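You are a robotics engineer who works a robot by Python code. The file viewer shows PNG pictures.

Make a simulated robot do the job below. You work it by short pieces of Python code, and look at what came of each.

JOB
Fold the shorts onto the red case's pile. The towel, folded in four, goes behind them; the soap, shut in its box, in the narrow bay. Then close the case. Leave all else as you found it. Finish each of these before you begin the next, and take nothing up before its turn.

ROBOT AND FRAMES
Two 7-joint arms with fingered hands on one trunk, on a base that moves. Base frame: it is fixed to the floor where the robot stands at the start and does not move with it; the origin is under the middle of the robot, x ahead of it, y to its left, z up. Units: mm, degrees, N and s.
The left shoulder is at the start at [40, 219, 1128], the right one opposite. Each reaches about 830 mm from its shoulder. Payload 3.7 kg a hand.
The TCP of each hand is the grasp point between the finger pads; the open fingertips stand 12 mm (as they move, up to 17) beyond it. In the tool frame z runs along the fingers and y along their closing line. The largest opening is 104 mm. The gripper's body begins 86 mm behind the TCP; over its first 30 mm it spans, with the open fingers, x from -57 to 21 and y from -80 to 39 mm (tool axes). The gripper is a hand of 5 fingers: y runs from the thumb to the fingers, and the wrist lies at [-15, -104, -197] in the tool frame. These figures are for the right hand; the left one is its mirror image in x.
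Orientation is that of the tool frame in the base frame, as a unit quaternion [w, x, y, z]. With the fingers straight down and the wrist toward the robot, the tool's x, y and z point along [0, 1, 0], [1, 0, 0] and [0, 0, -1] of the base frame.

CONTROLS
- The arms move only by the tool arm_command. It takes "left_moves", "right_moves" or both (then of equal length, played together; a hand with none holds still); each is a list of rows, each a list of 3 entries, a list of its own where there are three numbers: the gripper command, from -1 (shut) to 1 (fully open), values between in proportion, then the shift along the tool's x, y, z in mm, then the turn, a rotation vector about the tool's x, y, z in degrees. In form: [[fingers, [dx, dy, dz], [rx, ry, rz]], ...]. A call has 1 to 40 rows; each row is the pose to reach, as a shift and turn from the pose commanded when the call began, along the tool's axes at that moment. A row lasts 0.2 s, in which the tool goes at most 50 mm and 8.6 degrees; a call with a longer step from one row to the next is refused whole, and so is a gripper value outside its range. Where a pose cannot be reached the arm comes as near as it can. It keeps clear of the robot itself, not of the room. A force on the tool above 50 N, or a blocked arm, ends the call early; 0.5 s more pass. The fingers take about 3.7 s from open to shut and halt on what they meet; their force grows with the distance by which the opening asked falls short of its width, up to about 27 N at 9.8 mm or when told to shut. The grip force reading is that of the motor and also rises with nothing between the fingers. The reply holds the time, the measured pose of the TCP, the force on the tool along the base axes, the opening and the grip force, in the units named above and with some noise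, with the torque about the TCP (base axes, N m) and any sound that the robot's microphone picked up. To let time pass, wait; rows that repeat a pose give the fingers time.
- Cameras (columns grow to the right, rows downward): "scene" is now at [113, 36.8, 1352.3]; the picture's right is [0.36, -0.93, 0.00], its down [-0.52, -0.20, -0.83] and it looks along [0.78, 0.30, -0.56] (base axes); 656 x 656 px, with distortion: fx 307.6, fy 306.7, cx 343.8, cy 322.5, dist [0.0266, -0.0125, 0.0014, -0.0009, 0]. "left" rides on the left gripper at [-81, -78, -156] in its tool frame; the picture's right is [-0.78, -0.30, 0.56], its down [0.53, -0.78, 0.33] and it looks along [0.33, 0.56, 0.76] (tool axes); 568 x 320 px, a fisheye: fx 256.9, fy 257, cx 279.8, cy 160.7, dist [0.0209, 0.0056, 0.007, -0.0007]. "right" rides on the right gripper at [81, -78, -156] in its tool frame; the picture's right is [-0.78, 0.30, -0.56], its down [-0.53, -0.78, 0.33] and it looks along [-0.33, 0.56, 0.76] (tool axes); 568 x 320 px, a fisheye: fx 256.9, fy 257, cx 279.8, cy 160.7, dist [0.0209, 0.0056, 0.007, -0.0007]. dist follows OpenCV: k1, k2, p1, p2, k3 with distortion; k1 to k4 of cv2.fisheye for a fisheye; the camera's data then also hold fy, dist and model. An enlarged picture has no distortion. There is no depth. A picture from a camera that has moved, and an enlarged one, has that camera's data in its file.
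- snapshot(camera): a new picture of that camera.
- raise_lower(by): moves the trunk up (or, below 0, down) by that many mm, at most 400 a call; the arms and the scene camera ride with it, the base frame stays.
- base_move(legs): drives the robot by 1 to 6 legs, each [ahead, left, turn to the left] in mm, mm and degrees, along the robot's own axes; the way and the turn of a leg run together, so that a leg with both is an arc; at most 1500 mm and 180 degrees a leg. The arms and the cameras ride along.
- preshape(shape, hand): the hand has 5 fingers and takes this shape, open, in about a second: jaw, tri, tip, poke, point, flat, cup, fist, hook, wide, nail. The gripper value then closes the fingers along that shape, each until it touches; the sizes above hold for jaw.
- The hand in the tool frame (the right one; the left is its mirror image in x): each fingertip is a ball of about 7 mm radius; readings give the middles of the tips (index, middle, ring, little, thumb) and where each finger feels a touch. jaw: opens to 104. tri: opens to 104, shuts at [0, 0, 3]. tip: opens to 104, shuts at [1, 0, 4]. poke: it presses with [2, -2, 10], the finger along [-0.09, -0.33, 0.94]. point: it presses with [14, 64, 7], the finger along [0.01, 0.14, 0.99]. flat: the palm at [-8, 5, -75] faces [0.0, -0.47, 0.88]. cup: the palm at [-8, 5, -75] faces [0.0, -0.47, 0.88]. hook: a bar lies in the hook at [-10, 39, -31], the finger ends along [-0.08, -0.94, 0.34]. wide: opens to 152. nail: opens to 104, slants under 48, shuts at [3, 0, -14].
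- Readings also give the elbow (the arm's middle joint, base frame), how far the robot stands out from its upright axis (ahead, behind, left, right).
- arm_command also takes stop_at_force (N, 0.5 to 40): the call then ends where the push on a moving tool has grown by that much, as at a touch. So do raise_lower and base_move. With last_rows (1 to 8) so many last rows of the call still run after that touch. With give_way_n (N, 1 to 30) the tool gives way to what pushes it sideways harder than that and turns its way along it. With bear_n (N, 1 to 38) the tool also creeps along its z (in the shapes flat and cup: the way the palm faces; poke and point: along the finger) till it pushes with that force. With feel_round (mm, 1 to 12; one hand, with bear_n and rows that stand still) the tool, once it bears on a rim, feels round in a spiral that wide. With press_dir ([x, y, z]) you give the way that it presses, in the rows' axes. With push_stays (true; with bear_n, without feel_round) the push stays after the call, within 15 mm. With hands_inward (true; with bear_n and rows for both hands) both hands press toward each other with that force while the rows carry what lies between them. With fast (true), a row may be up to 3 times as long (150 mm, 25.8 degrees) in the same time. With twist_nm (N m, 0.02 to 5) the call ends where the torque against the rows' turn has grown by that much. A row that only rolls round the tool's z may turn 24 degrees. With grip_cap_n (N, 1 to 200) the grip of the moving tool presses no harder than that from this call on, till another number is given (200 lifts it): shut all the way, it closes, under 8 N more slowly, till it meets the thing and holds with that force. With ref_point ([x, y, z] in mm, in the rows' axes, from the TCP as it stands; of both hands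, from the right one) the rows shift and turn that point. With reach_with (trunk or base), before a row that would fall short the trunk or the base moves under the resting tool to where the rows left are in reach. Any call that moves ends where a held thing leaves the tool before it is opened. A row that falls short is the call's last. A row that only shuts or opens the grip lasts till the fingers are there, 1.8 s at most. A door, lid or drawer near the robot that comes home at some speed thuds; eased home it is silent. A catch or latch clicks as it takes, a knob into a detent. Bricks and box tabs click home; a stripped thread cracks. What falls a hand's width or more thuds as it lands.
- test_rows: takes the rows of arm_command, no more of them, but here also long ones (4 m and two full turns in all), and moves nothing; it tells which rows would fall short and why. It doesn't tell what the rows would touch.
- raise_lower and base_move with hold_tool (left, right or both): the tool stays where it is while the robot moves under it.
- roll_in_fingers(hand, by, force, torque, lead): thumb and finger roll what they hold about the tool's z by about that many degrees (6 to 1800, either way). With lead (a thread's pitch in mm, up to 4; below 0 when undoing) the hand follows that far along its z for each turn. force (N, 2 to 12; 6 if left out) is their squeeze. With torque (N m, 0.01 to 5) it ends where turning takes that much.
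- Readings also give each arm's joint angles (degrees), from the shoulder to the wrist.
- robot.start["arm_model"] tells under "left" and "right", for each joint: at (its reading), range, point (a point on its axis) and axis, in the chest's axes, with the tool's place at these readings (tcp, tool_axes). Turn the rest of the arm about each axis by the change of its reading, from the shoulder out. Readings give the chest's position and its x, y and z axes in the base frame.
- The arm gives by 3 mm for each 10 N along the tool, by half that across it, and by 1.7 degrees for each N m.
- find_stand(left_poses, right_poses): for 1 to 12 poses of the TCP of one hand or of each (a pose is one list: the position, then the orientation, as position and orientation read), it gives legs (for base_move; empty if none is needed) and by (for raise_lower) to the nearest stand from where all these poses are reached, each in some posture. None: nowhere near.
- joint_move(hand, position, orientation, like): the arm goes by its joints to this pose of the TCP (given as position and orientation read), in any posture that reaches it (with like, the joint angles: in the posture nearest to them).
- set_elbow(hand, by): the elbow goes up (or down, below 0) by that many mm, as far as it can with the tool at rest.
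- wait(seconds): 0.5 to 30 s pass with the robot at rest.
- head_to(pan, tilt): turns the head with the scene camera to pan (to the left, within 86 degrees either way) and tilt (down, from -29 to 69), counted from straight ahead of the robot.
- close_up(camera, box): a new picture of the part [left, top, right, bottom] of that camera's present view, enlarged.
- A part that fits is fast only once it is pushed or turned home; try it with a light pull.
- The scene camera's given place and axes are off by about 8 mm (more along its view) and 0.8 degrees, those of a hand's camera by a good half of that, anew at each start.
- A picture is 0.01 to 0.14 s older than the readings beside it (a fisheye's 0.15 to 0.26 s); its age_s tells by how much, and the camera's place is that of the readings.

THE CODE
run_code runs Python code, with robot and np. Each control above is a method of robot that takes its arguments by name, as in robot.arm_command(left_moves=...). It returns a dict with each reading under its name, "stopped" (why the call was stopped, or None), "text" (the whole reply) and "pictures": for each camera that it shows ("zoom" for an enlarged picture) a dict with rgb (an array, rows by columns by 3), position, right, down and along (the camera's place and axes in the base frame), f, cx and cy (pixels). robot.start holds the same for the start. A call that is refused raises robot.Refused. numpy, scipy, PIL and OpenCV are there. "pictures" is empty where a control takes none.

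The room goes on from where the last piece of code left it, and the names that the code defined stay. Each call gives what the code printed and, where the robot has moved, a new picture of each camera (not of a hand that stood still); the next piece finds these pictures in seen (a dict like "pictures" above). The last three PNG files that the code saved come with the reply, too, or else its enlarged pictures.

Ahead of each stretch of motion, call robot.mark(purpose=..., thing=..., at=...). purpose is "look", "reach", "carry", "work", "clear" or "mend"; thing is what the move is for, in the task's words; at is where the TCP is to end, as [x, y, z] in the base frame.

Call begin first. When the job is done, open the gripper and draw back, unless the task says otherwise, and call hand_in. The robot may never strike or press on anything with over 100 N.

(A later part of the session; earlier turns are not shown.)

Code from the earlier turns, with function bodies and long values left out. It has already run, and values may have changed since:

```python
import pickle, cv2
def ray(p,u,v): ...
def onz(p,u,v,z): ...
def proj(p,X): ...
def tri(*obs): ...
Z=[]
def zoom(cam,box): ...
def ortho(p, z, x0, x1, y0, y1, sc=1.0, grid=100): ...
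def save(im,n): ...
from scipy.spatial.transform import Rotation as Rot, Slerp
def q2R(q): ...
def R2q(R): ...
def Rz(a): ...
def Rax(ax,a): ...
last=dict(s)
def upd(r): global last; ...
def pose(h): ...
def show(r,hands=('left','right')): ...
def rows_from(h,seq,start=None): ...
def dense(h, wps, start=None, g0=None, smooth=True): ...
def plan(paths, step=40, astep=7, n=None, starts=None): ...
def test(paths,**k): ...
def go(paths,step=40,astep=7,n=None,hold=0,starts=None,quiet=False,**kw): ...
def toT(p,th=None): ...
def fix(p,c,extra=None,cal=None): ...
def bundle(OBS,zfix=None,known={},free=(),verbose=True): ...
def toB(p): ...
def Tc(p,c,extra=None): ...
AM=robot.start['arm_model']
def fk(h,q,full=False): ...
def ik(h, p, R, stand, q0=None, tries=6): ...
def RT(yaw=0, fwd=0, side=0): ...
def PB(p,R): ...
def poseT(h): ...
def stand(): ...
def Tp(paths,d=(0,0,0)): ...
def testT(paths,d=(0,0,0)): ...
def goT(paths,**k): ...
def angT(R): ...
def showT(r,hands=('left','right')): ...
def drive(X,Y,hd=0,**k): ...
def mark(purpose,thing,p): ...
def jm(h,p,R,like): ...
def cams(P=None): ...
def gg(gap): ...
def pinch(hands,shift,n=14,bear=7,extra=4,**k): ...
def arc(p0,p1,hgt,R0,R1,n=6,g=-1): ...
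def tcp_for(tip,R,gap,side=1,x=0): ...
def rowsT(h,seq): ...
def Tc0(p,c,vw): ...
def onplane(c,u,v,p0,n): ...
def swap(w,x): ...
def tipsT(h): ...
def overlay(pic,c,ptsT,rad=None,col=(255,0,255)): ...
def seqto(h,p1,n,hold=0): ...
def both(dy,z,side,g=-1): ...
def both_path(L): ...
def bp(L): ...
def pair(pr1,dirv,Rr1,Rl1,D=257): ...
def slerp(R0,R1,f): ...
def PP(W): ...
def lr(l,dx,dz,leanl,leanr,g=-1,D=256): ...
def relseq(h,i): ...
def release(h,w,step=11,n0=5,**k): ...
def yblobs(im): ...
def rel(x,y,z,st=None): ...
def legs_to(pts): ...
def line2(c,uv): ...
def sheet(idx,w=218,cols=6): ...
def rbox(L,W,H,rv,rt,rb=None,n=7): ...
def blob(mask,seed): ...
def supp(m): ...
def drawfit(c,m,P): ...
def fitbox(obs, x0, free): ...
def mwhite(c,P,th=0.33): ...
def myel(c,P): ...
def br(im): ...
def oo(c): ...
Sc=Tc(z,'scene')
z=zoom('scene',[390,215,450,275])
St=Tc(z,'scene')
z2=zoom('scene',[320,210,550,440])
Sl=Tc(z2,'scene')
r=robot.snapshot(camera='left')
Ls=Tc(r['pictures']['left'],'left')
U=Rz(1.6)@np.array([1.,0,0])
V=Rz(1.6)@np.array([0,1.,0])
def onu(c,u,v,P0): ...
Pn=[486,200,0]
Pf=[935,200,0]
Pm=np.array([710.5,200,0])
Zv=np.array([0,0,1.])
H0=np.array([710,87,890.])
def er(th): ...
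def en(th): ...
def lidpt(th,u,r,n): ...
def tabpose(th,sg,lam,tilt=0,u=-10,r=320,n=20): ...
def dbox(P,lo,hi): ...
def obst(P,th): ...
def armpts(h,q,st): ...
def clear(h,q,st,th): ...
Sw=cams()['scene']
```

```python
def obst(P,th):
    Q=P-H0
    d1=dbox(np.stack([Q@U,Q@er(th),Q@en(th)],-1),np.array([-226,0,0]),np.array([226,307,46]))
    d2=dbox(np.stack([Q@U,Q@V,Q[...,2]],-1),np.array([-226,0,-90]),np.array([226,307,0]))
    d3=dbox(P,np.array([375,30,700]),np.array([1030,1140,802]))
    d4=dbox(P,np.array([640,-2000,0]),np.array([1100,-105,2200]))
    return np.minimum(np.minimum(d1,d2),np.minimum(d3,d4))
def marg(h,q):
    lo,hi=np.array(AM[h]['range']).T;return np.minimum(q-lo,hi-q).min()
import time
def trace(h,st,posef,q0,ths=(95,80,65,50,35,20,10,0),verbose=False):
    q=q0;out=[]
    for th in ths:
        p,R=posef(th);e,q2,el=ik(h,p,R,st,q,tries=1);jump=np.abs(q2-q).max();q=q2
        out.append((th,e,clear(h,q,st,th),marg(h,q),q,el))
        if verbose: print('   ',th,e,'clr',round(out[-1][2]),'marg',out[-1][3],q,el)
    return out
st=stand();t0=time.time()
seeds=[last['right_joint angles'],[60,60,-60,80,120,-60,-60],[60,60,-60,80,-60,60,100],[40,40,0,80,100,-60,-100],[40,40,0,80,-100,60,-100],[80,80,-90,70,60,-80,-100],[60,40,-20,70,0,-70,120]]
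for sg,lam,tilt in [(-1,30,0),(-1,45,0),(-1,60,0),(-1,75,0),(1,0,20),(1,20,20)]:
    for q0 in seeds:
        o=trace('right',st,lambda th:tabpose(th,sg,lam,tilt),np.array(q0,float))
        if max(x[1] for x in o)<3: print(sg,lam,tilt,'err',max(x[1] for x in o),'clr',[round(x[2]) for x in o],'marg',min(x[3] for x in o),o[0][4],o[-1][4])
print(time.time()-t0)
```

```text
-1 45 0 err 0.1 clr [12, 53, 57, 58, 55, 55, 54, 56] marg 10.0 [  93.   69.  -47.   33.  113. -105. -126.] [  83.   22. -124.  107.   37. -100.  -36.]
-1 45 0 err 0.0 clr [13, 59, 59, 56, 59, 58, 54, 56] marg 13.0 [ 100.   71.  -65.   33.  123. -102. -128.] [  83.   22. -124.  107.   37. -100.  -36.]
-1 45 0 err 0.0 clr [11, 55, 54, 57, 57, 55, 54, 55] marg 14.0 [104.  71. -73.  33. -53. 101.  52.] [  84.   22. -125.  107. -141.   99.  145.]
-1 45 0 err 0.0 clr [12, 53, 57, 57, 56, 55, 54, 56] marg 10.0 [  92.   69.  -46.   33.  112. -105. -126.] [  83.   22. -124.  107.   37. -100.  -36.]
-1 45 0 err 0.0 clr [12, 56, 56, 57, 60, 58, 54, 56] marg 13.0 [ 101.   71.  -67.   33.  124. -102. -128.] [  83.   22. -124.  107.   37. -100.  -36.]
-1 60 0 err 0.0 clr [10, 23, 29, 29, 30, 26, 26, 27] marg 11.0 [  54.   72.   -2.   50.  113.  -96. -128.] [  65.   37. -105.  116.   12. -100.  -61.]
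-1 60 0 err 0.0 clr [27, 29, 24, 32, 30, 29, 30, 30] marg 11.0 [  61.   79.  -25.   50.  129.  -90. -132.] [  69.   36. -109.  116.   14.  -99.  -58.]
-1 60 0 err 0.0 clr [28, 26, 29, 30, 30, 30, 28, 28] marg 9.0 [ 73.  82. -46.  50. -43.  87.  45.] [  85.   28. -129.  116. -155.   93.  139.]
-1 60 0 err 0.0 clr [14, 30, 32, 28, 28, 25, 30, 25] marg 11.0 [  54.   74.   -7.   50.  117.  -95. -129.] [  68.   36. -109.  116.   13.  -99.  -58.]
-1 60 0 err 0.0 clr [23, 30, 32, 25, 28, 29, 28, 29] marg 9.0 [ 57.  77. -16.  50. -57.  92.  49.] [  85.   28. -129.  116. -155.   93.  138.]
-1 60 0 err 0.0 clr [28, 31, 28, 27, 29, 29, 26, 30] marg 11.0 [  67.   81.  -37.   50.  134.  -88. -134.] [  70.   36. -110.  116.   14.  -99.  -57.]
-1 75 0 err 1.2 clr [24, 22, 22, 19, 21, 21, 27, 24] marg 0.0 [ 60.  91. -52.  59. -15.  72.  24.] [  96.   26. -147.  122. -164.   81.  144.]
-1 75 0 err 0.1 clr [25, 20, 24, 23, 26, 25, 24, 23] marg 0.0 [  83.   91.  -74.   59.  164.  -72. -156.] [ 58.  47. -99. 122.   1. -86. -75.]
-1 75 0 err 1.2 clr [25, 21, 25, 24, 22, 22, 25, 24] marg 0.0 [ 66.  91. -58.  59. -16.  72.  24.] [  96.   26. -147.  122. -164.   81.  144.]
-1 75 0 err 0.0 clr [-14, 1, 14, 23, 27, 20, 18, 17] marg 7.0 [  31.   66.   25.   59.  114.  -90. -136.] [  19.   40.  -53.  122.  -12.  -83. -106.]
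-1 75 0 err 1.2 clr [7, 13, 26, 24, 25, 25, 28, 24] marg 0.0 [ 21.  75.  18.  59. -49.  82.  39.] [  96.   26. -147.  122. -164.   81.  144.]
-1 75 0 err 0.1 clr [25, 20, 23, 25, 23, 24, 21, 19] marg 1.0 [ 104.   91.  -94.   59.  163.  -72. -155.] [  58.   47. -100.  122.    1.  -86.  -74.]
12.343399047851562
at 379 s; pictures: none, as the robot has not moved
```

```python
t0=time.time()
ths=(95,70,45,20,0)
for h,sts in (('right',[(209,624,1.6,1222),(209,740,1.6,1222),(209,820,1.6,1222),(209,740,20,1222)]),('left',[(209,624,-30,1222),(209,500,-30,1222),(209,430,-15,1222),(209,400,0,1222)])):
  for st_ in sts:
    for lam,ta,tb in [(20,20,20),(20,0,25),(20,-25,25),(35,0,25)]:
        res=[]
        for q0 in ([60,40,-40,70,60,-70,30],[70,20,-80,70,-30,-70,90]):
            o=trace(h,st_,lambda th:tabpose(th,1,lam,tb+(ta-tb)*th/95),np.array(q0,float),ths)
            res.append((max(x[1] for x in o),o))
        e,o=min(res,key=lambda x:x[0])
        print(h,st_,lam,ta,tb,'err',[int(x[1]) for x in o],'clr',[round(x[2]) for x in o],'marg',min(x[3] for x in o),o[0][4],o[-1][4])
print(time.time()-t0)
```

```text
right (209, 624, 1.6, 1222) 20 20 20 err [0, 0, 0, 14, 68] clr [70, 93, 144, 153, 103] marg 0.0 [ 109.   71.  -77.   63.   70. -103.   86.] [  89.   -3. -147.   81.   69. -115.  168.]
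right (209, 624, 1.6, 1222) 20 0 25 err [0, 0, 0, 14, 55] clr [66, 97, 146, 153, 102] marg 0.0 [ 101.   74.  -71.   81.   53. -103.   91.] [  89.   -3. -147.   82.   70. -115.  171.]
right (209, 624, 1.6, 1222) 20 -25 25 err [0, 0, 0, 0, 0] clr [124, 75, 35, 59, 31] marg 12.0 [ 58.  20.  23.  97. -42. -96.  30.] [  14.  -11.  -24.   69. -106. -101.   99.]
right (209, 624, 1.6, 1222) 35 0 25 err [0, 0, 0, 41, 64] clr [60, 52, 114, 133, 99] marg 0.0 [ 70.  81. -38.  93.  50. -94. 101.] [  89.   -1. -147.   87.   58. -115.  172.]
right (209, 740, 1.6, 1222) 20 20 20 err [6, 0, 0, 18, 62] clr [115, 78, 111, 143, 80] marg 0.0 [114.  52. -34.   8.  20. -90.  49.] [  86.   14. -147.   83.   52. -115.  166.]
right (209, 740, 1.6, 1222) 20 0 25 err [0, 0, 0, 19, 49] clr [119, 72, 112, 147, 86] marg 0.0 [ 92.  68. -48.  53.  38. -94.  66.] [  87.   14. -147.   86.   54. -115.  169.]
right (209, 740, 1.6, 1222) 20 -25 25 err [0, 0, 0, 33, 49] clr [116, 52, 134, 143, 86] marg 0.0 [ 68.  74. -37.  78.  22. -89.  76.] [  87.   14. -147.   86.   54. -115.  169.]
right (209, 740, 1.6, 1222) 35 0 25 err [0, 0, 0, 0, 0] clr [97, 66, 41, 45, 28] marg 0.0 [ 70.  77. -31.  68.  46. -84.  79.] [  5.  13. -26.  89. -92. -88. 108.]
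right (209, 820, 1.6, 1222) 20 20 20 err [44, 0, 0, 12, 47] clr [146, 92, 80, 135, 53] marg 0.0 [112.  56. -23.   8.  10. -78.  46.] [  82.   25. -147.   82.   38. -115.  163.]
right (209, 820, 1.6, 1222) 20 0 25 err [7, 0, 0, 12, 36] clr [155, 104, 84, 135, 66] marg 0.0 [112.  54. -45.   8.  21. -71.  46.] [  84.   26. -147.   85.   39. -115.  166.]
right (209, 820, 1.6, 1222) 20 -25 25 err [0, 0, 0, 0, 0] clr [146, 95, 54, 69, 37] marg 7.0 [ 75.  70. -36.  57.  19. -75.  64.] [  8.  10. -13.  84. -92. -85. 100.]
right (209, 820, 1.6, 1222) 35 0 25 err [0, 0, 0, 0, 0] clr [128, 102, 70, 46, 24] marg 13.0 [ 89.  68. -35.  38.  38. -74.  59.] [  5.  27. -28.  90. -80. -89. 113.]
right (209, 740, 20, 1222) 20 20 20 err [0, 0, 0, 31, 108] clr [107, 157, 158, 148, 159] marg 0.0 [  1. 109.   0.  23.  99. -87.  53.] [ -66.  147.    9.  118.   63. -103.  172.]
right (209, 740, 20, 1222) 20 0 25 err [0, 0, 0, 0, 0] clr [141, 154, 109, 39, 34] marg 14.0 [ 79.  57.  43.  62. -38. -97.  21.] [  -4.    1.    5.   95. -102.  -87.   98.]
right (209, 740, 20, 1222) 20 -25 25 err [0, 0, 0, 0, 0] clr [133, 88, 68, 40, 34] marg 13.0 [ 36.  56.  51.  86. -18. -91.  31.] [  -4.    1.    5.   95. -102.  -87.   98.]
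right (209, 740, 20, 1222) 35 0 25 err [0, 0, 0, 0, 0] clr [107, 128, 77, 61, 25] marg 6.0 [  46.   64.   55.   74.   -5. -101.   38.] [ -13.    6.    3.  101. -100.  -80.  110.]
left (209, 624, -30, 1222) 20 20 20 err [137, 1, 0, 0, 0] clr [156, 128, 121, 125, 20] marg 0.0 [105. -23. -90.  24.  85. -50. -20.] [ 15.  29. -43.  85.  18.  30.   8.]
left (209, 624, -30, 1222) 20 0 25 err [96, 0, 0, 0, 0] clr [143, 113, 121, 124, 42] marg 0.0 [103. -23. -90.  22.  87. -41. -17.] [ 15.  30. -41.  89.  13.  23.  11.]
left (209, 624, -30, 1222) 20 -25 25 err [48, 0, 0, 0, 0] clr [126, 114, 116, 122, 37] marg 0.0 [100. -23. -90.  20.  89. -27. -14.] [ 13.  28. -39.  89.   6.  22.  16.]
left (209, 624, -30, 1222) 35 0 25 err [87, 0, 0, 0, 0] clr [132, 85, 88, 91, 30] marg 0.0 [103. -23. -90.  27.  71. -40. -14.] [ 36.  37. -82.  92. -93. -49. 126.]
left (209, 500, -30, 1222) 20 20 20 err [64, 0, 0, 0, 0] clr [108, 120, 123, 125, 22] marg 0.0 [109. -23. -90.  19.  90. -70. -27.] [  5.  47. -40.  93.  26.  41.   8.]
left (209, 500, -30, 1222) 20 0 25 err [22, 0, 0, 0, 0] clr [109, 119, 119, 123, 37] marg 0.0 [108. -23. -89.  15.  96. -62. -27.] [  3.  49. -38.  97.  23.  34.   9.]
left (209, 500, -30, 1222) 20 -25 25 err [0, 0, 0, 0, 0] clr [108, 112, 114, 123, 36] marg 18.0 [ 93.  -5. -64.  51.  60. -53.  -5.] [  4.  50. -40.  97.  26.  35.   7.]
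left (209, 500, -30, 1222) 35 0 25 err [8, 0, 0, 0, 0] clr [81, 88, 87, 90, 29] marg 0.0 [108. -23. -90.  23.  80. -61. -22.] [  34.   57.  -89.  102. -101.  -58.  136.]
left (209, 430, -15, 1222) 20 20 20 err [68, 0, 0, 0, 0] clr [115, 121, 127, 124, 18] marg 0.0 [112. -23. -90.  35.  95. -67. -25.] [ 43.  49. -91.  85.  46.  56.   3.]
left (209, 430, -15, 1222) 20 0 25 err [25, 0, 0, 0, 0] clr [115, 117, 121, 125, 42] marg 0.0 [111. -23. -90.  31. 100. -59. -24.] [ 44.  52. -89.  89.  45.  49.   3.]
left (209, 430, -15, 1222) 20 -25 25 err [0, 0, 0, 0, 0] clr [103, 114, 117, 124, 38] marg 11.0 [ 96. -12. -71.  53.  73. -49.  -9.] [ 38.  51. -81.  89.  39.  46.   7.]
left (209, 430, -15, 1222) 35 0 25 err [13, 0, 0, 0, 0] clr [85, 84, 89, 89, 33] marg 0.0 [111. -23. -90.  40.  84. -58. -18.] [  5.  39. -37.  96.  12.  31.   8.]
left (209, 400, 0, 1222) 20 20 20 err [99, 0, 0, 0, 0] clr [132, 123, 127, 125, 17] marg 0.0 [114. -23. -90.  50.  99. -55. -23.] [  14.    9.  -13.   72.  124.  -66. -112.]
left (209, 400, 0, 1222) 20 0 25 err [57, 0, 0, 0, 0] clr [124, 121, 121, 121, 39] marg 0.0 [112. -23. -90.  48. 102. -47. -21.] [  15.   13.  -17.   76.  123.  -61. -109.]
left (209, 400, 0, 1222) 20 -25 25 err [8, 0, 0, 0, 0] clr [107, 113, 116, 113, 40] marg 0.0 [107. -23. -90.  45. 107. -34. -23.] [  15.   12.  -16.   76.  122.  -61. -109.]
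left (209, 400, 0, 1222) 35 0 25 err [47, 0, 0, 0, 0] clr [101, 84, 92, 90, 31] marg 0.0 [112. -23. -90.  55.  84. -45. -16.] [ 33.  37. -71.  85.  29.  38.   3.]
16.76091170310974
at 379 s; pictures: none, as the robot has not moved
```

```python
def edgepose(th,lam,pit,w=33,u=-8,r=320,n=10,dth=0):
    l=np.radians(lam);p_=np.radians(pit);d=-er(th+dth)*np.cos(l)+U*np.sin(l);N=en(th+dth)
    z=d*np.cos(p_)-N*np.sin(p_);y=d*np.sin(p_)+N*np.cos(p_);R=np.stack([np.cross(y,z),y,z],1)
    return lidpt(th,u,r,n)-R@np.array([0,-(w/2+7),3]),R
ths=(95,85,75,65,55,45,35,25,15,7,0);st=stand()
for lam,pa,pb in [(50,25,25),(60,25,25),(70,25,25),(60,35,35),(50,10,30),(60,10,30),(70,10,35)]:
    for q0 in (last['right_joint angles'],[40,50,10,90,20,-80,60]):
        o=trace('right',st,lambda th:edgepose(th,lam,pb+(pa-pb)*th/95),np.array(q0,float),ths)
        print(lam,pa,pb,'err',[int(x[1]) for x in o],'clr',[round(x[2]) for x in o],'marg',min(x[3] for x in o),o[0][4],o[-1][4])
```

```text
50 25 25 err [0, 0, 0, 0, 0, 0, 0, 15, 59, 94, 123] clr [11, 19, 29, 56, 66, 73, 70, 69, 63, 73, 91] marg 0.0 [ 29.  68.  22.  83.  61. -86.  79.] [-66. 147.  23. 131.  10. -94. 150.]
50 25 25 err [0, 0, 0, 0, 0, 0, 0, 15, 59, 94, 123] clr [4, 20, 28, 59, 66, 73, 70, 69, 63, 73, 91] marg 0.0 [ 32.  65.  23.  83.  58. -89.  78.] [-66. 147.  23. 131.  10. -94. 150.]
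60 25 25 err [0, 0, 0, 0, 0, 0, 0, 0, 0, 0, 0] clr [-13, -6, 4, 8, -3, -17, -18, -5, 8, 12, 11] marg 5.0 [ 26.  57.  35.  88.  54. -84.  75.] [  1.  22. -39. 105. -85. -72.  93.]
60 25 25 err [0, 0, 0, 0, 0, 0, 0, 0, 0, 0, 0] clr [-14, -6, 0, 6, -3, -18, -16, -5, 5, 12, 11] marg 5.0 [ 29.  55.  36.  88.  51. -86.  73.] [  1.  22. -39. 105. -85. -71.  92.]
70 25 25 err [0, 0, 0, 0, 0, 0, 0, 0, 0, 0, 0] clr [-26, -24, -19, -19, -18, -15, -11, -4, -2, 1, 0] marg 4.0 [ 25.  48.  43.  93.  51. -79.  71.] [ -4.  26. -35. 108. -85. -60.  97.]
70 25 25 err [0, 0, 0, 0, 0, 0, 0, 0, 0, 0, 0] clr [-30, -27, -22, -20, -19, -15, -11, -4, -2, -2, -4] marg 4.0 [ 29.  45.  44.  93.  48. -82.  68.] [ -4.  25. -33. 108. -86. -58.  97.]
60 35 35 err [0, 0, 0, 0, 0, 0, 0, 0, 0, 0, 0] clr [-11, -6, -1, 3, 5, -3, -20, -20, -5, 1, 9] marg 6.0 [ 29.  60.  33.  79.  66. -84.  68.] [  3.  23. -39. 111. -70. -73.  82.]
60 35 35 err [0, 0, 0, 0, 0, 0, 0, 0, 0, 0, 0] clr [-20, -7, -1, 3, 8, -1, -22, -19, -4, 1, 6] marg 6.0 [ 32.  57.  34.  79.  62. -87.  66.] [  3.  23. -38. 111. -70. -73.  82.]
50 10 30 err [0, 0, 0, 0, 0, 0, 0, 4, 19, 30, 38] clr [64, 60, 53, 39, 21, 20, 57, 77, 82, 84, 76] marg 0.0 [ 71.  95. -52.  95.  66. -64. 107.] [  91.   12. -147.  107.   29. -115.  157.]
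50 10 30 err [0, 0, 0, 0, 0, 0, 0, 15, 55, 86, 113] clr [19, 25, 38, 63, 66, 67, 71, 69, 63, 72, 93] marg 0.0 [ 28.  65.  22.  95.  43. -90.  89.] [-66. 147.  24. 130.  13. -92. 150.]
60 10 30 err [0, 0, 0, 0, 0, 0, 0, 0, 0, 0, 0] clr [7, 5, 4, 6, -7, -19, -12, 1, 10, 10, 14] marg 5.0 [ 24.  54.  33. 100.  36. -86.  86.] [  0.  21. -37. 108. -79. -70.  87.]
60 10 30 err [0, 0, 0, 0, 0, 0, 0, 0, 0, 0, 0] clr [8, 4, 1, 6, -8, -20, -12, 1, 10, 10, 14] marg 5.0 [ 27.  52.  34. 100.  34. -88.  83.] [  0.  21. -37. 108. -79. -70.  87.]
70 10 35 err [0, 0, 0, 0, 0, 0, 0, 0, 0, 0, 0] clr [2, -6, -10, -17, -15, -15, -13, -8, -5, -7, -5] marg 4.0 [ 24.  44.  41. 104.  32. -79.  82.] [ -3.  26. -32. 114. -68. -59.  83.]
70 10 35 err [0, 0, 0, 0, 0, 0, 0, 0, 0, 0, 0] clr [3, -5, -10, -17, -15, -15, -11, -4, -2, -3, -2] marg 4.0 [ 28.  40.  42. 104.  29. -82.  77.] [ -5.  24. -30. 114. -69. -56.  82.]
at 379 s; pictures: none, as the robot has not moved
```

```python
t0=time.time();ths=(95,80,65,50,35,20,8,0)
for st_ in [(140,624,1.6,1222),(80,624,1.6,1222),(140,700,1.6,1222),(90,680,1.6,1222)]:
  for lam,pa,pb in [(45,10,30),(55,10,30),(55,25,25),(65,20,35)]:
    for q0 in ([60,60,-50,90,50,-70,80],[40,40,20,70,20,-80,60]):
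        o=trace('right',st_,lambda th:edgepose(th,lam,pb+(pa-pb)*th/95),np.array(q0,float),ths)
        print(st_[:2],lam,pa,pb,'err',max(int(x[1]) for x in o),'clr',[round(x[2]) for x in o],'marg',min(x[3] for x in o),o[0][4],o[-1][4])
print(time.time()-t0)
```

```text
(140, 624) 45 10 30 err 4 clr [54, 51, 37, 32, 57, 71, 78, 73] marg 0.0 [ 71.  75. -40.  77.  55. -77.  96.] [  86.    7. -147.   87.   29. -115.  153.]
(140, 624) 45 10 30 err 0 clr [28, 23, 23, 17, -17, 15, 37, 40] marg 8.0 [ 56.  54.   4.  77.  29. -93.  79.] [ 16.   9. -36.  87. -80. -80.  86.]
(140, 624) 55 10 30 err 0 clr [47, 43, 29, 8, -11, -4, 7, 16] marg 16.0 [ 62.  82. -40.  85.  57. -62. 108.] [ 17.  20. -45.  93. -70. -78.  89.]
(140, 624) 55 10 30 err 0 clr [21, 5, 0, -8, -1, 12, 18, 21] marg 21.0 [ 47.  48.  18.  85.  24. -87.  78.] [ 14.  17. -39.  93. -74. -73.  88.]
(140, 624) 55 25 25 err 0 clr [43, 45, 34, 11, -14, -5, 9, 15] marg 17.0 [ 62.  80. -36.  72.  79. -59.  86.] [ 17.  20. -46.  90. -77. -79.  94.]
(140, 624) 55 25 25 err 0 clr [-1, 3, 5, -4, -7, 6, 15, 22] marg 22.0 [ 51.  51.  19.  72.  40. -86.  69.] [ 15.  18. -43.  90. -79. -76.  93.]
(140, 624) 65 20 35 err 0 clr [27, 30, 23, 8, -8, -14, -16, -11] marg 19.0 [ 60.  89. -48.  83.  73. -39. 103.] [ 27.  35. -61. 101. -52. -80.  95.]
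(140, 624) 65 20 35 err 0 clr [-6, -11, -13, -10, -7, 0, -2, 3] marg 19.0 [ 44.  43.  31.  83.  33. -80.  69.] [ 12.  23. -37. 101. -63. -64.  84.]
(80, 624) 45 10 30 err 0 clr [62, 50, 44, 33, 27, -2, 16, 32] marg 11.0 [ 80.  62. -42.  61.  48. -75.  90.] [ 32.  12. -49.  72. -66. -85.  94.]
(80, 624) 45 10 30 err 0 clr [52, 24, 10, 13, 29, 42, 45, 53] marg 19.0 [ 69.  41.   7.  61.  11. -87.  69.] [ 26.   6. -37.  72. -77. -77.  91.]
(80, 624) 55 10 30 err 0 clr [47, 39, 30, 15, 0, 4, 9, 17] marg 23.0 [ 69.  68. -37.  70.  48. -65. 100.] [ 31.  20. -54.  80. -62. -79.  96.]
(80, 624) 55 10 30 err 0 clr [36, 20, 12, 9, 15, 25, 27, 32] marg 30.0 [ 60.  40.  15.  70.  14. -81.  73.] [ 24.  14. -41.  80. -71. -71.  92.]
(80, 624) 55 25 25 err 0 clr [41, 37, 37, 15, 4, -1, 10, 16] marg 23.0 [ 72.  65. -33.  56.  67. -63.  78.] [ 31.  20. -56.  77. -67. -80. 100.]
(80, 624) 55 25 25 err 0 clr [15, 8, 7, 3, 9, 18, 26, 32] marg 30.0 [ 66.  43.  17.  56.  28. -81.  61.] [ 25.  15. -45.  77. -75. -74.  98.]
(80, 624) 65 20 35 err 0 clr [25, 26, 18, 6, -2, -4, -3, -4] marg 32.0 [ 60.  72. -33.  69.  64. -48.  94.] [ 36.  31. -64.  88. -48. -75.  98.]
(80, 624) 65 20 35 err 0 clr [2, -5, -7, -2, 4, 7, 15, 7] marg 32.0 [ 55.  40.  24.  69.  27. -73.  66.] [ 20.  19. -35.  88. -63. -58.  86.]
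(140, 700) 45 10 30 err 0 clr [68, 61, 54, 39, 15, 7, 28, 43] marg 14.0 [ 77.  71. -39.  58.  55. -72.  80.] [ 17.  23. -40.  91. -68. -81.  90.]
(140, 700) 45 10 30 err 0 clr [64, 36, 25, 18, 10, 30, 45, 52] marg 20.0 [ 67.  51.  11.  58.  19. -86.  62.] [ 14.  19. -33.  91. -73. -76.  88.]
(140, 700) 55 10 30 err 0 clr [53, 51, 45, 35, 12, 5, 10, 17] marg 23.0 [ 65.  79. -37.  66.  62. -59.  89.] [ 21.  35. -51.  97. -60. -80.  97.]
(140, 700) 55 10 30 err 0 clr [42, 27, 16, 14, 17, 27, 33, 33] marg 23.0 [ 56.  50.  21.  66.  23. -80.  65.] [ 11.  26. -33.  97. -70. -68.  91.]
(140, 700) 55 25 25 err 0 clr [40, 50, 49, 34, 13, 5, 8, 19] marg 23.0 [ 71.  71. -29.  48.  75. -65.  63.] [ 19.  34. -51.  93. -67. -80. 101.]
(140, 700) 55 25 25 err 0 clr [29, 13, 10, 10, 13, 26, 34, 32] marg 23.0 [ 68.  52.  20.  48.  33. -82.  51.] [ 12.  27. -37.  93. -75. -70.  97.]
(140, 700) 65 20 35 err 0 clr [23, 30, 32, 21, 10, 3, -3, 1] marg 22.0 [ 56.  82. -35.  62.  85. -43.  77.] [ 27.  47. -61. 103. -49. -75. 103.]
(140, 700) 65 20 35 err 0 clr [10, -1, -2, -1, 9, 21, 25, 25] marg 22.0 [ 54.  49.  31.  62.  35. -75.  56.] [  2.  19. -15. 103. -64. -43.  79.]
(90, 680) 45 10 30 err 0 clr [72, 57, 53, 40, 21, 12, 25, 37] marg 17.0 [ 84.  62. -42.  48.  49. -71.  79.] [ 29.  21. -48.  79. -63. -83.  94.]
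(90, 680) 45 10 30 err 0 clr [72, 44, 27, 23, 34, 44, 54, 59] marg 24.0 [ 76.  45.   8.  48.  11. -80.  62.] [ 22.  13. -33.  79. -74. -74.  91.]
(90, 680) 55 10 30 err 0 clr [53, 51, 38, 29, 15, 11, 13, 15] marg 28.0 [ 72.  68. -37.  59.  53. -61.  88.] [ 31.  31. -57.  85. -56. -80. 100.]
(90, 680) 55 10 30 err 0 clr [47, 33, 23, 21, 24, 33, 38, 33] marg 33.0 [ 64.  45.  16.  59.  16. -75.  65.] [ 20.  21. -35.  85. -70. -66.  92.]
(90, 680) 55 25 25 err 0 clr [41, 44, 43, 30, 16, 8, 11, 20] marg 29.0 [ 80.  62. -32.  38.  68. -64.  62.] [ 30.  29. -57.  82. -63. -80. 103.]
(90, 680) 55 25 25 err 0 clr [38, 18, 10, 15, 22, 32, 36, 41] marg 33.0 [ 77.  47.  17.  38.  26. -75.  50.] [ 20.  21. -39.  82. -75. -68.  99.]
(90, 680) 65 20 35 err 0 clr [26, 30, 26, 16, 5, 0, 1, 2] marg 32.0 [ 63.  70. -29.  56.  71. -48.  77.] [ 32.  39. -59.  92. -48. -70. 100.]
(90, 680) 65 20 35 err 0 clr [14, 2, 1, 5, 10, 19, 21, 23] marg 32.0 [ 61.  45.  25.  56.  30. -70.  57.] [ 12.  18. -21.  92. -64. -46.  82.]
10.020617961883545
at 379 s; pictures: none, as the robot has not moved
```

```python
t0=time.time();ths=(95,80,65,50,35,20,8,0)
for st_ in [(130,700,1.6,1222),(110,700,1.6,1222),(130,740,1.6,1222),(110,680,10,1222)]:
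  for lam,pa,pb in [(40,20,20),(45,20,20),(45,25,25),(35,15,30)]:
    for q0 in ([60,60,-50,90,50,-70,80],[50,50,-10,70,30,-80,70]):
        o=trace('right',st_,lambda th:edgepose(th,lam,pb+(pa-pb)*th/95),np.array(q0,float),ths)
        print(st_[:3],lam,pa,pb,'err',max(int(x[1]) for x in o),'clr',[round(x[2]) for x in o],'marg',min(x[3] for x in o),o[0][4],o[-1][4])
print(time.time()-t0)
```

```text
(130, 700, 1.6) 40 20 20 err 0 clr [80, 61, 59, 48, 30, 7, 37, 35] marg 8.0 [ 94.  60. -42.  31.  56. -77.  60.] [ 19.  17. -39.  79. -83. -84.  97.]
(130, 700, 1.6) 40 20 20 err 0 clr [81, 47, 43, 34, 8, 34, 50, 36] marg 12.0 [ 89.  54. -12.  31.  32. -82.  54.] [ 17.  14. -34.  79. -87. -81.  97.]
(130, 700, 1.6) 45 20 20 err 0 clr [65, 57, 58, 41, 11, 17, 33, 34] marg 14.0 [ 86.  65. -38.  40.  61. -73.  64.] [ 18.  21. -41.  82. -80. -82.  99.]
(130, 700, 1.6) 45 20 20 err 0 clr [59, 37, 38, 27, 10, 28, 46, 39] marg 19.0 [ 79.  57.  -7.  40.  38. -80.  58.] [ 17.  19. -37.  82. -83. -79.  99.]
(130, 700, 1.6) 45 25 25 err 0 clr [66, 60, 58, 43, 24, 6, 25, 42] marg 16.0 [ 92.  61. -38.  29.  62. -75.  55.] [ 20.  23. -43.  86. -72. -83.  95.]
(130, 700, 1.6) 45 25 25 err 0 clr [62, 37, 37, 27, 11, 21, 40, 47] marg 18.0 [ 87.  55.  -7.  29.  37. -80.  51.] [ 17.  21. -38.  86. -76. -79.  94.]
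(130, 700, 1.6) 35 15 30 err 0 clr [95, 71, 69, 61, 71, 86, 90, 69] marg 0.0 [ 97.  59. -47.  32.  51. -79.  63.] [  83.   15. -144.   82.   27. -115.  149.]
(130, 700, 1.6) 35 15 30 err 0 clr [95, 54, 53, 47, 62, 81, 90, 69] marg 0.0 [ 91.  53. -16.  32.  26. -84.  57.] [  83.   15. -144.   82.   27. -115.  149.]
(110, 700, 1.6) 40 20 20 err 0 clr [96, 68, 64, 51, 34, 13, 38, 34] marg 10.0 [104.  52. -45.  12.  53. -71.  52.] [ 23.  17. -41.  74. -80. -84.  99.]
(110, 700, 1.6) 40 20 20 err 0 clr [100, 47, 48, 38, 14, 34, 55, 35] marg 10.0 [102.  49. -15.  12.  25. -73.  50.] [ 21.  14. -36.  74. -84. -81.  99.]
(110, 700, 1.6) 45 20 20 err 0 clr [72, 64, 58, 42, 18, 17, 36, 34] marg 16.0 [ 92.  60. -40.  30.  58. -71.  60.] [ 22.  21. -44.  78. -78. -82. 101.]
(110, 700, 1.6) 45 20 20 err 0 clr [70, 42, 38, 26, 17, 29, 48, 39] marg 21.0 [ 87.  53.  -9.  30.  33. -76.  55.] [ 21.  19. -40.  78. -81. -79. 100.]
(110, 700, 1.6) 45 25 25 err 1 clr [79, 63, 61, 48, 28, 10, 28, 43] marg 7.0 [103.  53. -41.   9.  58. -69.  47.] [ 24.  23. -46.  81. -70. -83.  97.]
(110, 700, 1.6) 45 25 25 err 1 clr [83, 42, 39, 30, 16, 23, 40, 47] marg 7.0 [102.  51. -13.   9.  31. -71.  45.] [ 22.  21. -41.  81. -73. -80.  96.]
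(110, 700, 1.6) 35 15 30 err 0 clr [113, 77, 70, 63, 68, 77, 74, 75] marg 0.0 [106.  50. -50.  12.  48. -72.  56.] [  75.   22. -126.   77.    7. -115.  135.]
(110, 700, 1.6) 35 15 30 err 0 clr [109, 61, 52, 48, 54, 72, 76, 75] marg 0.0 [103.  48. -19.  12.  20. -74.  53.] [  75.   22. -126.   77.    7. -115.  135.]
(130, 740, 1.6) 40 20 20 err 11 clr [103, 76, 74, 59, 39, 24, 45, 35] marg 6.0 [107.  54. -46.   8.  54. -68.  47.] [ 19.  23. -39.  80. -78. -84. 100.]
(130, 740, 1.6) 40 20 20 err 11 clr [99, 63, 57, 45, 25, 34, 54, 37] marg 6.0 [105.  53. -22.   8.  31. -69.  46.] [ 18.  21. -36.  80. -81. -81.  99.]
(130, 740, 1.6) 45 20 20 err 3 clr [90, 66, 71, 57, 31, 22, 38, 38] marg 6.0 [105.  55. -42.   8.  55. -66.  45.] [ 20.  28. -44.  83. -74. -83. 102.]
(130, 740, 1.6) 45 20 20 err 3 clr [90, 51, 52, 41, 24, 30, 44, 34] marg 6.0 [104.  54. -17.   8.  32. -67.  44.] [ 17.  26. -39.  83. -78. -79. 102.]
(130, 740, 1.6) 45 25 25 err 13 clr [81, 66, 67, 57, 38, 18, 31, 43] marg 6.0 [104.  56. -42.   8.  59. -67.  43.] [ 21.  31. -47.  87. -66. -84.  99.]
(130, 740, 1.6) 45 25 25 err 13 clr [82, 53, 53, 44, 26, 26, 40, 49] marg 6.0 [103.  55. -18.   8.  37. -68.  42.] [ 19.  28. -41.  87. -70. -80.  98.]
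(130, 740, 1.6) 35 15 30 err 9 clr [116, 82, 73, 68, 58, 24, 28, 58] marg 6.0 [108.  52. -49.   8.  48. -69.  50.] [ 23.  23. -40.  84. -65. -88.  92.]
(130, 740, 1.6) 35 15 30 err 9 clr [112, 69, 63, 56, 44, 18, 49, 66] marg 6.0 [106.  51. -25.   8.  25. -70.  49.] [ 20.  20. -34.  84. -70. -84.  90.]
(110, 680, 10) 40 20 20 err 0 clr [69, 67, 61, 44, 26, 10, 40, 38] marg 5.0 [ 86.  73. -38.  43.  59. -79.  66.] [ 14.  17. -27.  81. -87. -83.  96.]
(110, 680, 10) 40 20 20 err 0 clr [63, 50, 49, 34, 1, 34, 54, 38] marg 11.0 [ 77.  66.  -9.  43.  38. -86.  60.] [ 13.  14. -24.  81. -89. -80.  96.]
(110, 680, 10) 45 20 20 err 0 clr [57, 63, 57, 39, 5, 11, 34, 36] marg 11.0 [ 76.  78. -35.  49.  66. -74.  70.] [ 13.  21. -31.  84. -83. -81.  98.]
(110, 680, 10) 45 20 20 err 0 clr [50, 37, 42, 24, 4, 28, 44, 32] marg 17.0 [ 66.  68.  -1.  49.  44. -82.  64.] [ 11.  19. -27.  84. -86. -79.  97.]
(110, 680, 10) 45 25 25 err 0 clr [58, 64, 62, 46, 22, 5, 26, 45] marg 13.0 [ 82.  75. -34.  41.  67. -76.  62.] [ 13.  23. -32.  88. -76. -82.  94.]
(110, 680, 10) 45 25 25 err 0 clr [51, 36, 43, 24, 4, 23, 41, 49] marg 16.0 [ 74.  67.  -3.  41.  44. -83.  57.] [ 12.  20. -27.  88. -79. -78.  93.]
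(110, 680, 10) 35 15 30 err 2 clr [82, 69, 64, 50, 72, 82, 103, 73] marg 0.0 [ 91.  71. -43.  43.  52. -83.  68.] [  85.   20. -147.   84.   33. -115.  153.]
(110, 680, 10) 35 15 30 err 2 clr [75, 55, 54, 42, 61, 82, 103, 73] marg 0.0 [ 81.  65. -14.  43.  32. -88.  62.] [  85.   20. -147.   84.   33. -115.  153.]
13.550751209259033
at 379 s; pictures: none, as the robot has not moved
```

```python
mark('reach','case lid',edgepose(95,45,20)[0])
r=drive(130,715,1.6);showT(r)
z=zoom('scene',[370,200,430,260]);save(z['rgb'],'a.png')
LAM,PIT=45,20
pg,Rg=edgepose(95,LAM,PIT)
print(pg,Rg.round(2))
appr=[(np.array([690,330,1200.]),Rz(-25)@RT(0,35),gg(80)),(pg+np.array([-25,70,95.]),Rg,gg(70)),(pg+np.array([0,0,45.]),Rg,gg(70)),(pg,Rg,gg(70))]
arc=[(*edgepose(th,LAM,PIT),gg(33)) for th in np.linspace(90,0,19)]
t=testT({'right':appr+arc})
```

```text
drive None [ 128.8  712.2    1.6 1224.4]
t 380.7 stopped: None
left [555.9 923.5 987.2] rot [  0.8 -15.2  -4.9] F [ 0.4  0.6 -0.7] gap 90.6 gf 0.0 elb [ 252.4 1156.1 1008. ] j [ 20.  45. -28. 141.  18. -86.  44.]
right [ 690.3  494.6 1031.8] rot [ -0.  -20.5  -0. ] F [ 0.2 -0.1  0. ] gap 96.9 gf 0.1 elb [ 340.4  242.3 1129. ] j [ 57.  58. -58. 120.  27. -69.  62.]
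stand [ 128.8  712.2    1.6 1224.4]
Z 179 10.95 times; it has an f, cx and cy of its own
[ 707.4   26.4 1202.2] [[ 0.7  0.3  0.7]
 [-0.  -0.9  0.4]
 [ 0.7 -0.3 -0.6]]
every row is in reach
at 381 s; pictures: scene, right, left, a.png
```

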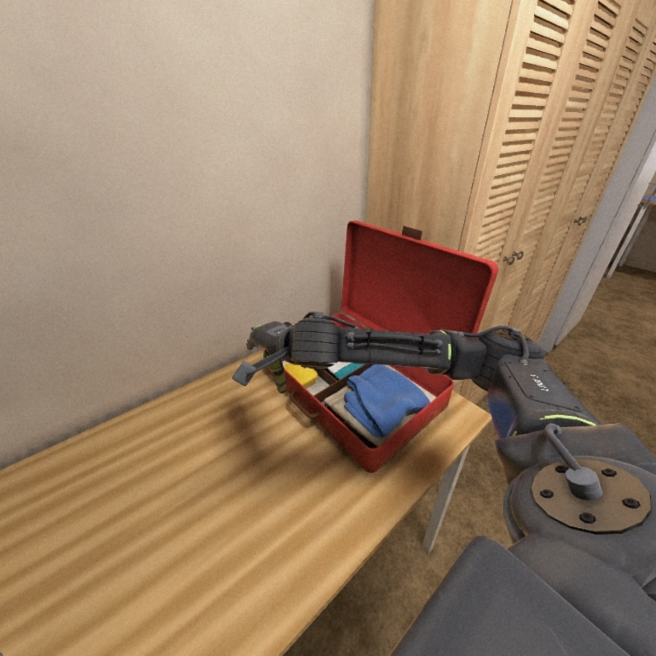

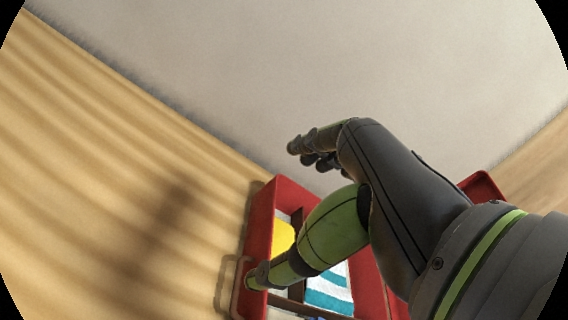

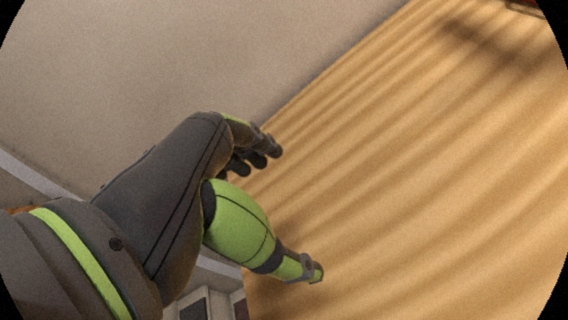

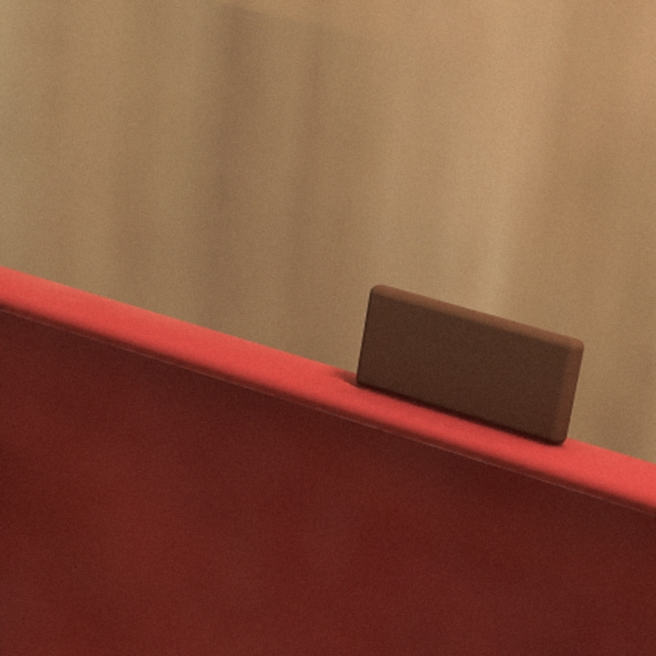

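```python
path={'right':[(np.array([690,330,1200.]),Rz(-25)@RT(0,35),gg(85)),(pg+np.array([-20,75,88.]),Rg,gg(72)),(pg+np.array([-8,5,58.]),Rg,gg(72))]}
r=goT(path,step=42,hold=1)
z=zoom('right',[130,40,410,320]);save(z['rgb'],'a.png');R9=Tc(z,'right')
z=zoom('scene',[370,180,450,260]);save(z['rgb'],'b.png');S9=Tc(z,'scene')
print(tipsT('right'))
```

```text
t 388.7 stopped: None
right [ 701.8   29.1 1258.8] rot [ 52.7 -15.  -76.1] F [ 0.9 -1.2  1. ] gap 73.7 gf 0.0 elb [ 350.5  237.8 1276. ] j [103.  58. -32.  25.  46. -79.  53.]
   right joints allow a turn about the tool's z of: [0.0, -60.0]
stand [ 130.2  715.4    1.5 1224.9]
Z 180 1.59 times; it has an f, cx and cy of its own
Z 181 8.21 times; it has an f, cx and cy of its own
[[ 719.9   -8.6 1246.2]
 [ 708.1   -7.8 1235.1]
 [ 693.7  -10.4 1224.5]
 [ 675.7  -14.8 1222.3]
 [ 691.5   70.5 1270.9]]
at 389 s; pictures: scene, right, a.png, b.png
```

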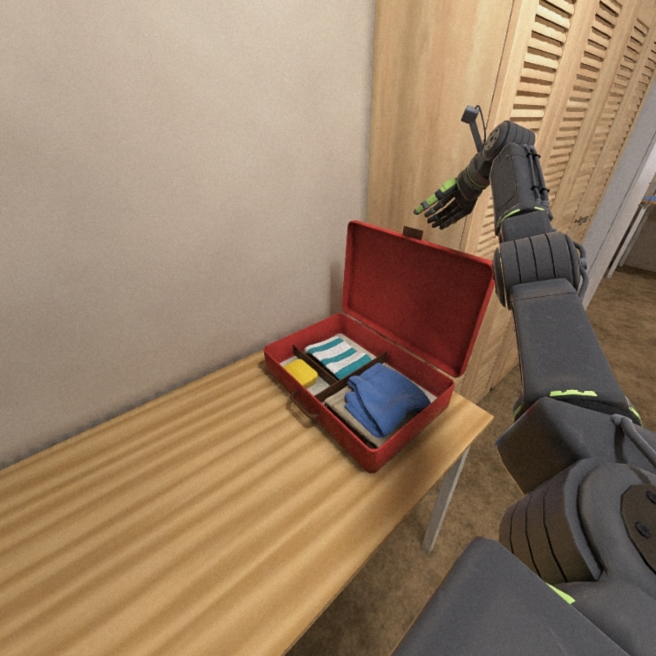

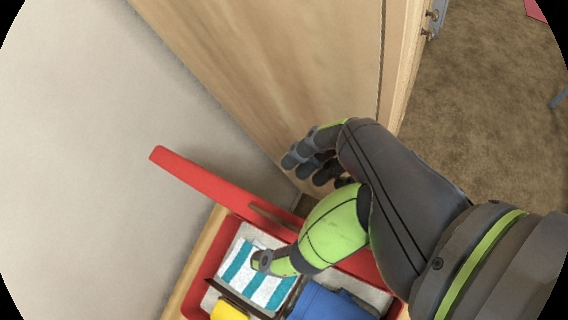

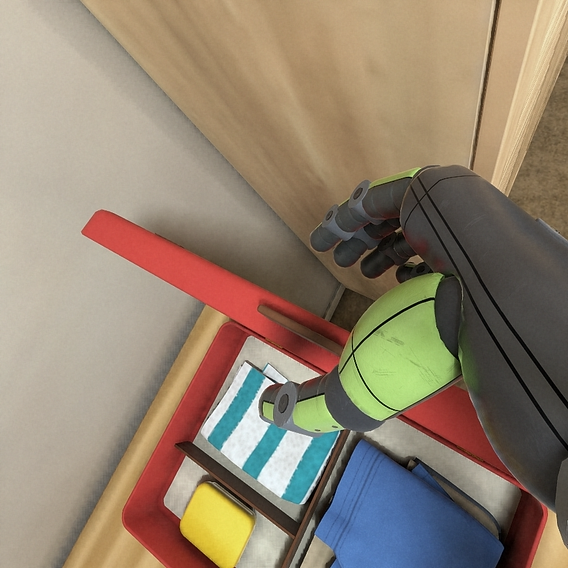

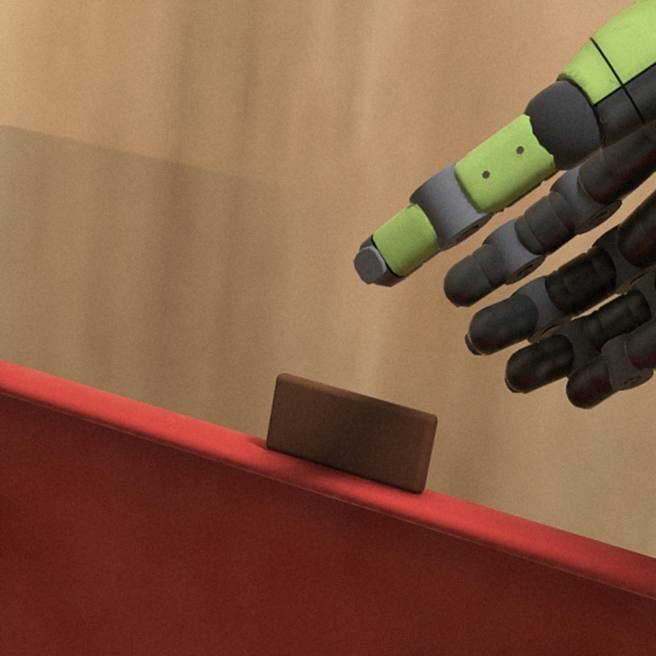

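```python
z=zoom('right',[225,170,325,270]);save(br(z['rgb']),'a.png');R10=Tc(z,'right')
z=zoom('scene',[255,300,475,480]);save(z['rgb'],'b.png');S10=Tc(z,'scene')
tp=tipsT('right');print('tips in scene',proj(S9,tp).round(0));print('tips in right',proj(R9,tp).round(0))
print(R9['position'])
save(np.hstack([br(ortho(R9,zz,560,960,-10,110,2.5,20)) for zz in (1196,1220)]+[br(ortho(R9,890,560,960,40,420,2.5,20))]),'c.png')
```

```text
Z 182 5.24 times; it has an f, cx and cy of its own
Z 183 2.99 times; it has an f, cx and cy of its own
tips in scene [[455. 270.]
 [479. 315.]
 [517. 359.]
 [573. 377.]
 [374. 246.]]
tips in right [[318. 237.]
 [341. 253.]
 [370. 264.]
 [404. 272.]
 [271. 407.]]
[ 635.7   30.9 1442.7]
at 389 s; pictures: a.png, b.png, c.png
```

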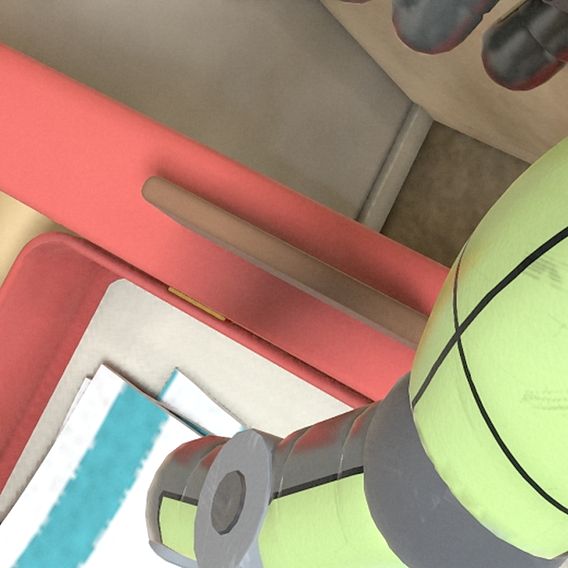

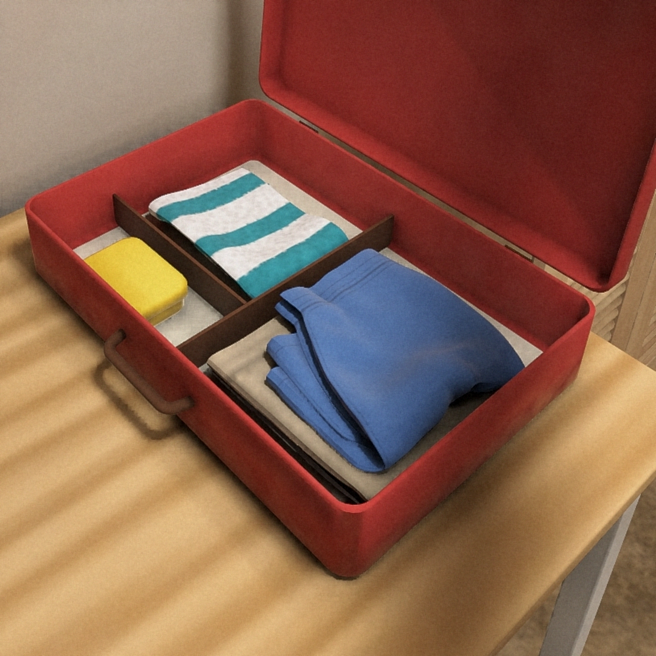

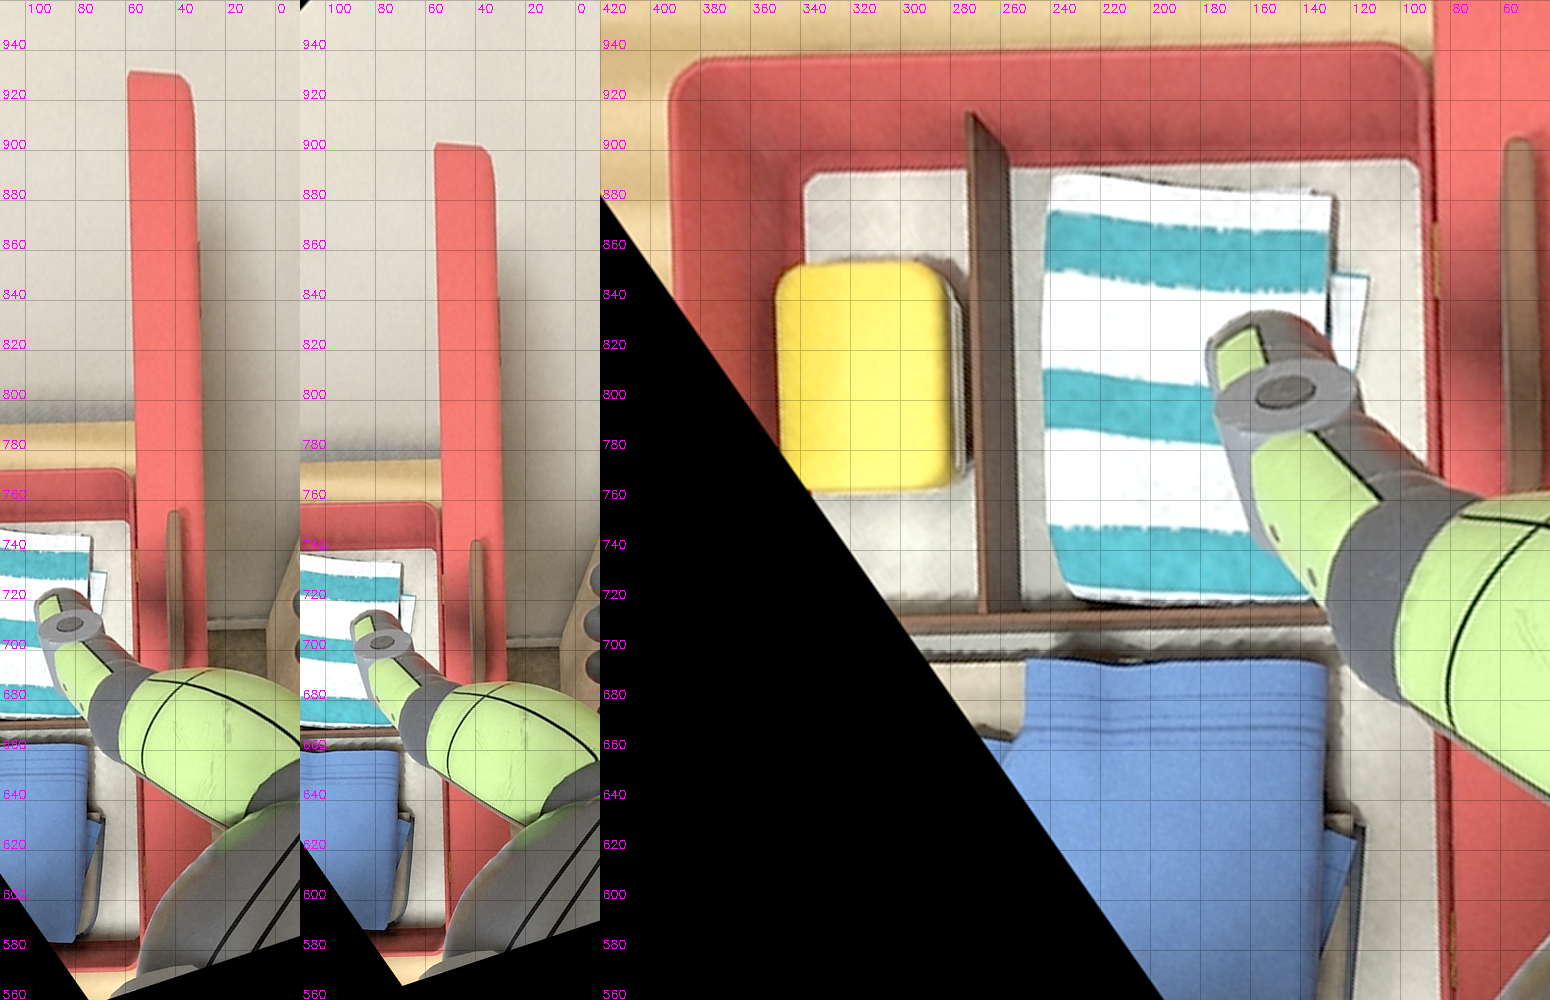

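```python
def corr(c,du,dv,ref):
    c2=dict(c);ang=np.array([dv,-du])/ref['f']
    Rm=Rot.from_rotvec(np.array(ref['right'])*(dv/ref['f'])-np.array(ref['down'])*(du/ref['f'])).as_matrix()
    for k in('right','down','along'): c2[k]=Rm@np.array(c[k])
    return c2
S9c=corr(S9,9,13,S9);S10c=corr(S10,9,13,S9);print(proj(S9c,tp).round(0))
for a,b in ((S9,S10),(S9c,S10c)):
    print('tab top far',tri((a,284,376),(R10,151,187)),'hinge far',tri((b,307,126),(R10,197,304)))
    print(' tab root',onplane(a,[267,418],[445,491],np.array([712,42.5,1200]),en(95)).round(1),'tab top',onplane(a,[277,428],[377,416],np.array([712,42.5,1200]),en(95)).round(1))
    print(' case far-left corner',tri((b,28,207),(R9,124,521)),'far right',tri((b,249,99),(R10,40,238)))
```

```text
[[464. 284.]
 [488. 329.]
 [526. 372.]
 [582. 390.]
 [383. 260.]]
tab top far (array([ 743.5,   39.6, 1217.3]), [0.3, 0.3]) hinge far (array([856.5,  85.9, 883.6]), [1.2, 1.2])
 tab root [[ 743.5   43.7 1196.3]
 [ 685.4   42.1 1196.4]] tab top [[ 744.    41.9 1217.1]
 [ 687.    40.2 1218.2]]
 case far-left corner (array([927.7, 391. , 882.3]), [2.2, 2.2]) far right (array([942.1,  97.6, 881.6]), [0.1, 0.1])
tab top far (array([ 744.1,   40.6, 1220.5]), [1.9, 1.9]) hinge far (array([857.2,  87. , 888.4]), [1.6, 1.6])
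 tab root [[ 747.7   43.5 1199.5]
 [ 689.3   41.9 1199.4]] tab top [[ 748.1   41.7 1220.4]
 [ 690.9   40.  1221.3]]
 case far-left corner (array([928.8, 391.2, 885.4]), [0.5, 0.5]) far right (array([942.6,  98.7, 886.2]), [3.2, 3.2])
at 389 s; pictures: none, as the robot has not moved
```

```python
H0=np.array([712,83,887.5])
def EP(th,**k):
    a=dict(w=16,u=-8,r=323,n=6.5);a.update(k);return edgepose(th,LAM,PIT,**a)
pg,Rg=EP(95);print(pg)
t=testT({'right':[(pg,Rg,gg(50))]+[(*EP(th),gg(16)) for th in np.linspace(90,0,19)]})
if 'every row' in t['text']:
    mark('reach','case lid',pg)
    r=goT({'right':[(pg+[0,0,22],Rg,gg(55)),(pg,Rg,gg(45))]},step=12)
    z=zoom('right',[215,130,365,280]);save(br(z['rgb']),'a.png');R10=Tc(z,'right')
    z=zoom('scene',[385,200,445,260]);save(z['rgb'],'b.png');S9=Tc(z,'scene')
    tp=tipsT('right');Q=tp-H0;print(np.stack([Q@U,Q@er(95),Q@en(95)],1).round(1))
```

```text
[ 707.    33.3 1205.8]
every row is in reach
t 390.4 stopped: None
right [ 707.    33.1 1204.8] rot [ 52.7 -15.6 -76.2] F [ 0.9 -1.1  1. ] gap 41.8 gf 0.0 elb [ 331.8  220.9 1219.9] j [ 83.  64. -26.  39.  54. -76.  60.]
   right joints allow a turn about the tool's z of: [10.0, -60.0]
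stand [ 130.2  715.4    1.5 1224.9]
Z 184 3.42 times; it has an f, cx and cy of its own
Z 185 10.93 times; it has an f, cx and cy of its own
[[  7.2 315.7  45.3]
 [ -4.2 303.1  47.8]
 [-18.  294.1  50.5]
 [-35.9 291.2  56.6]
 [-11.7 325.1  -2.2]]
at 390 s; pictures: scene, right, a.png, b.png
```

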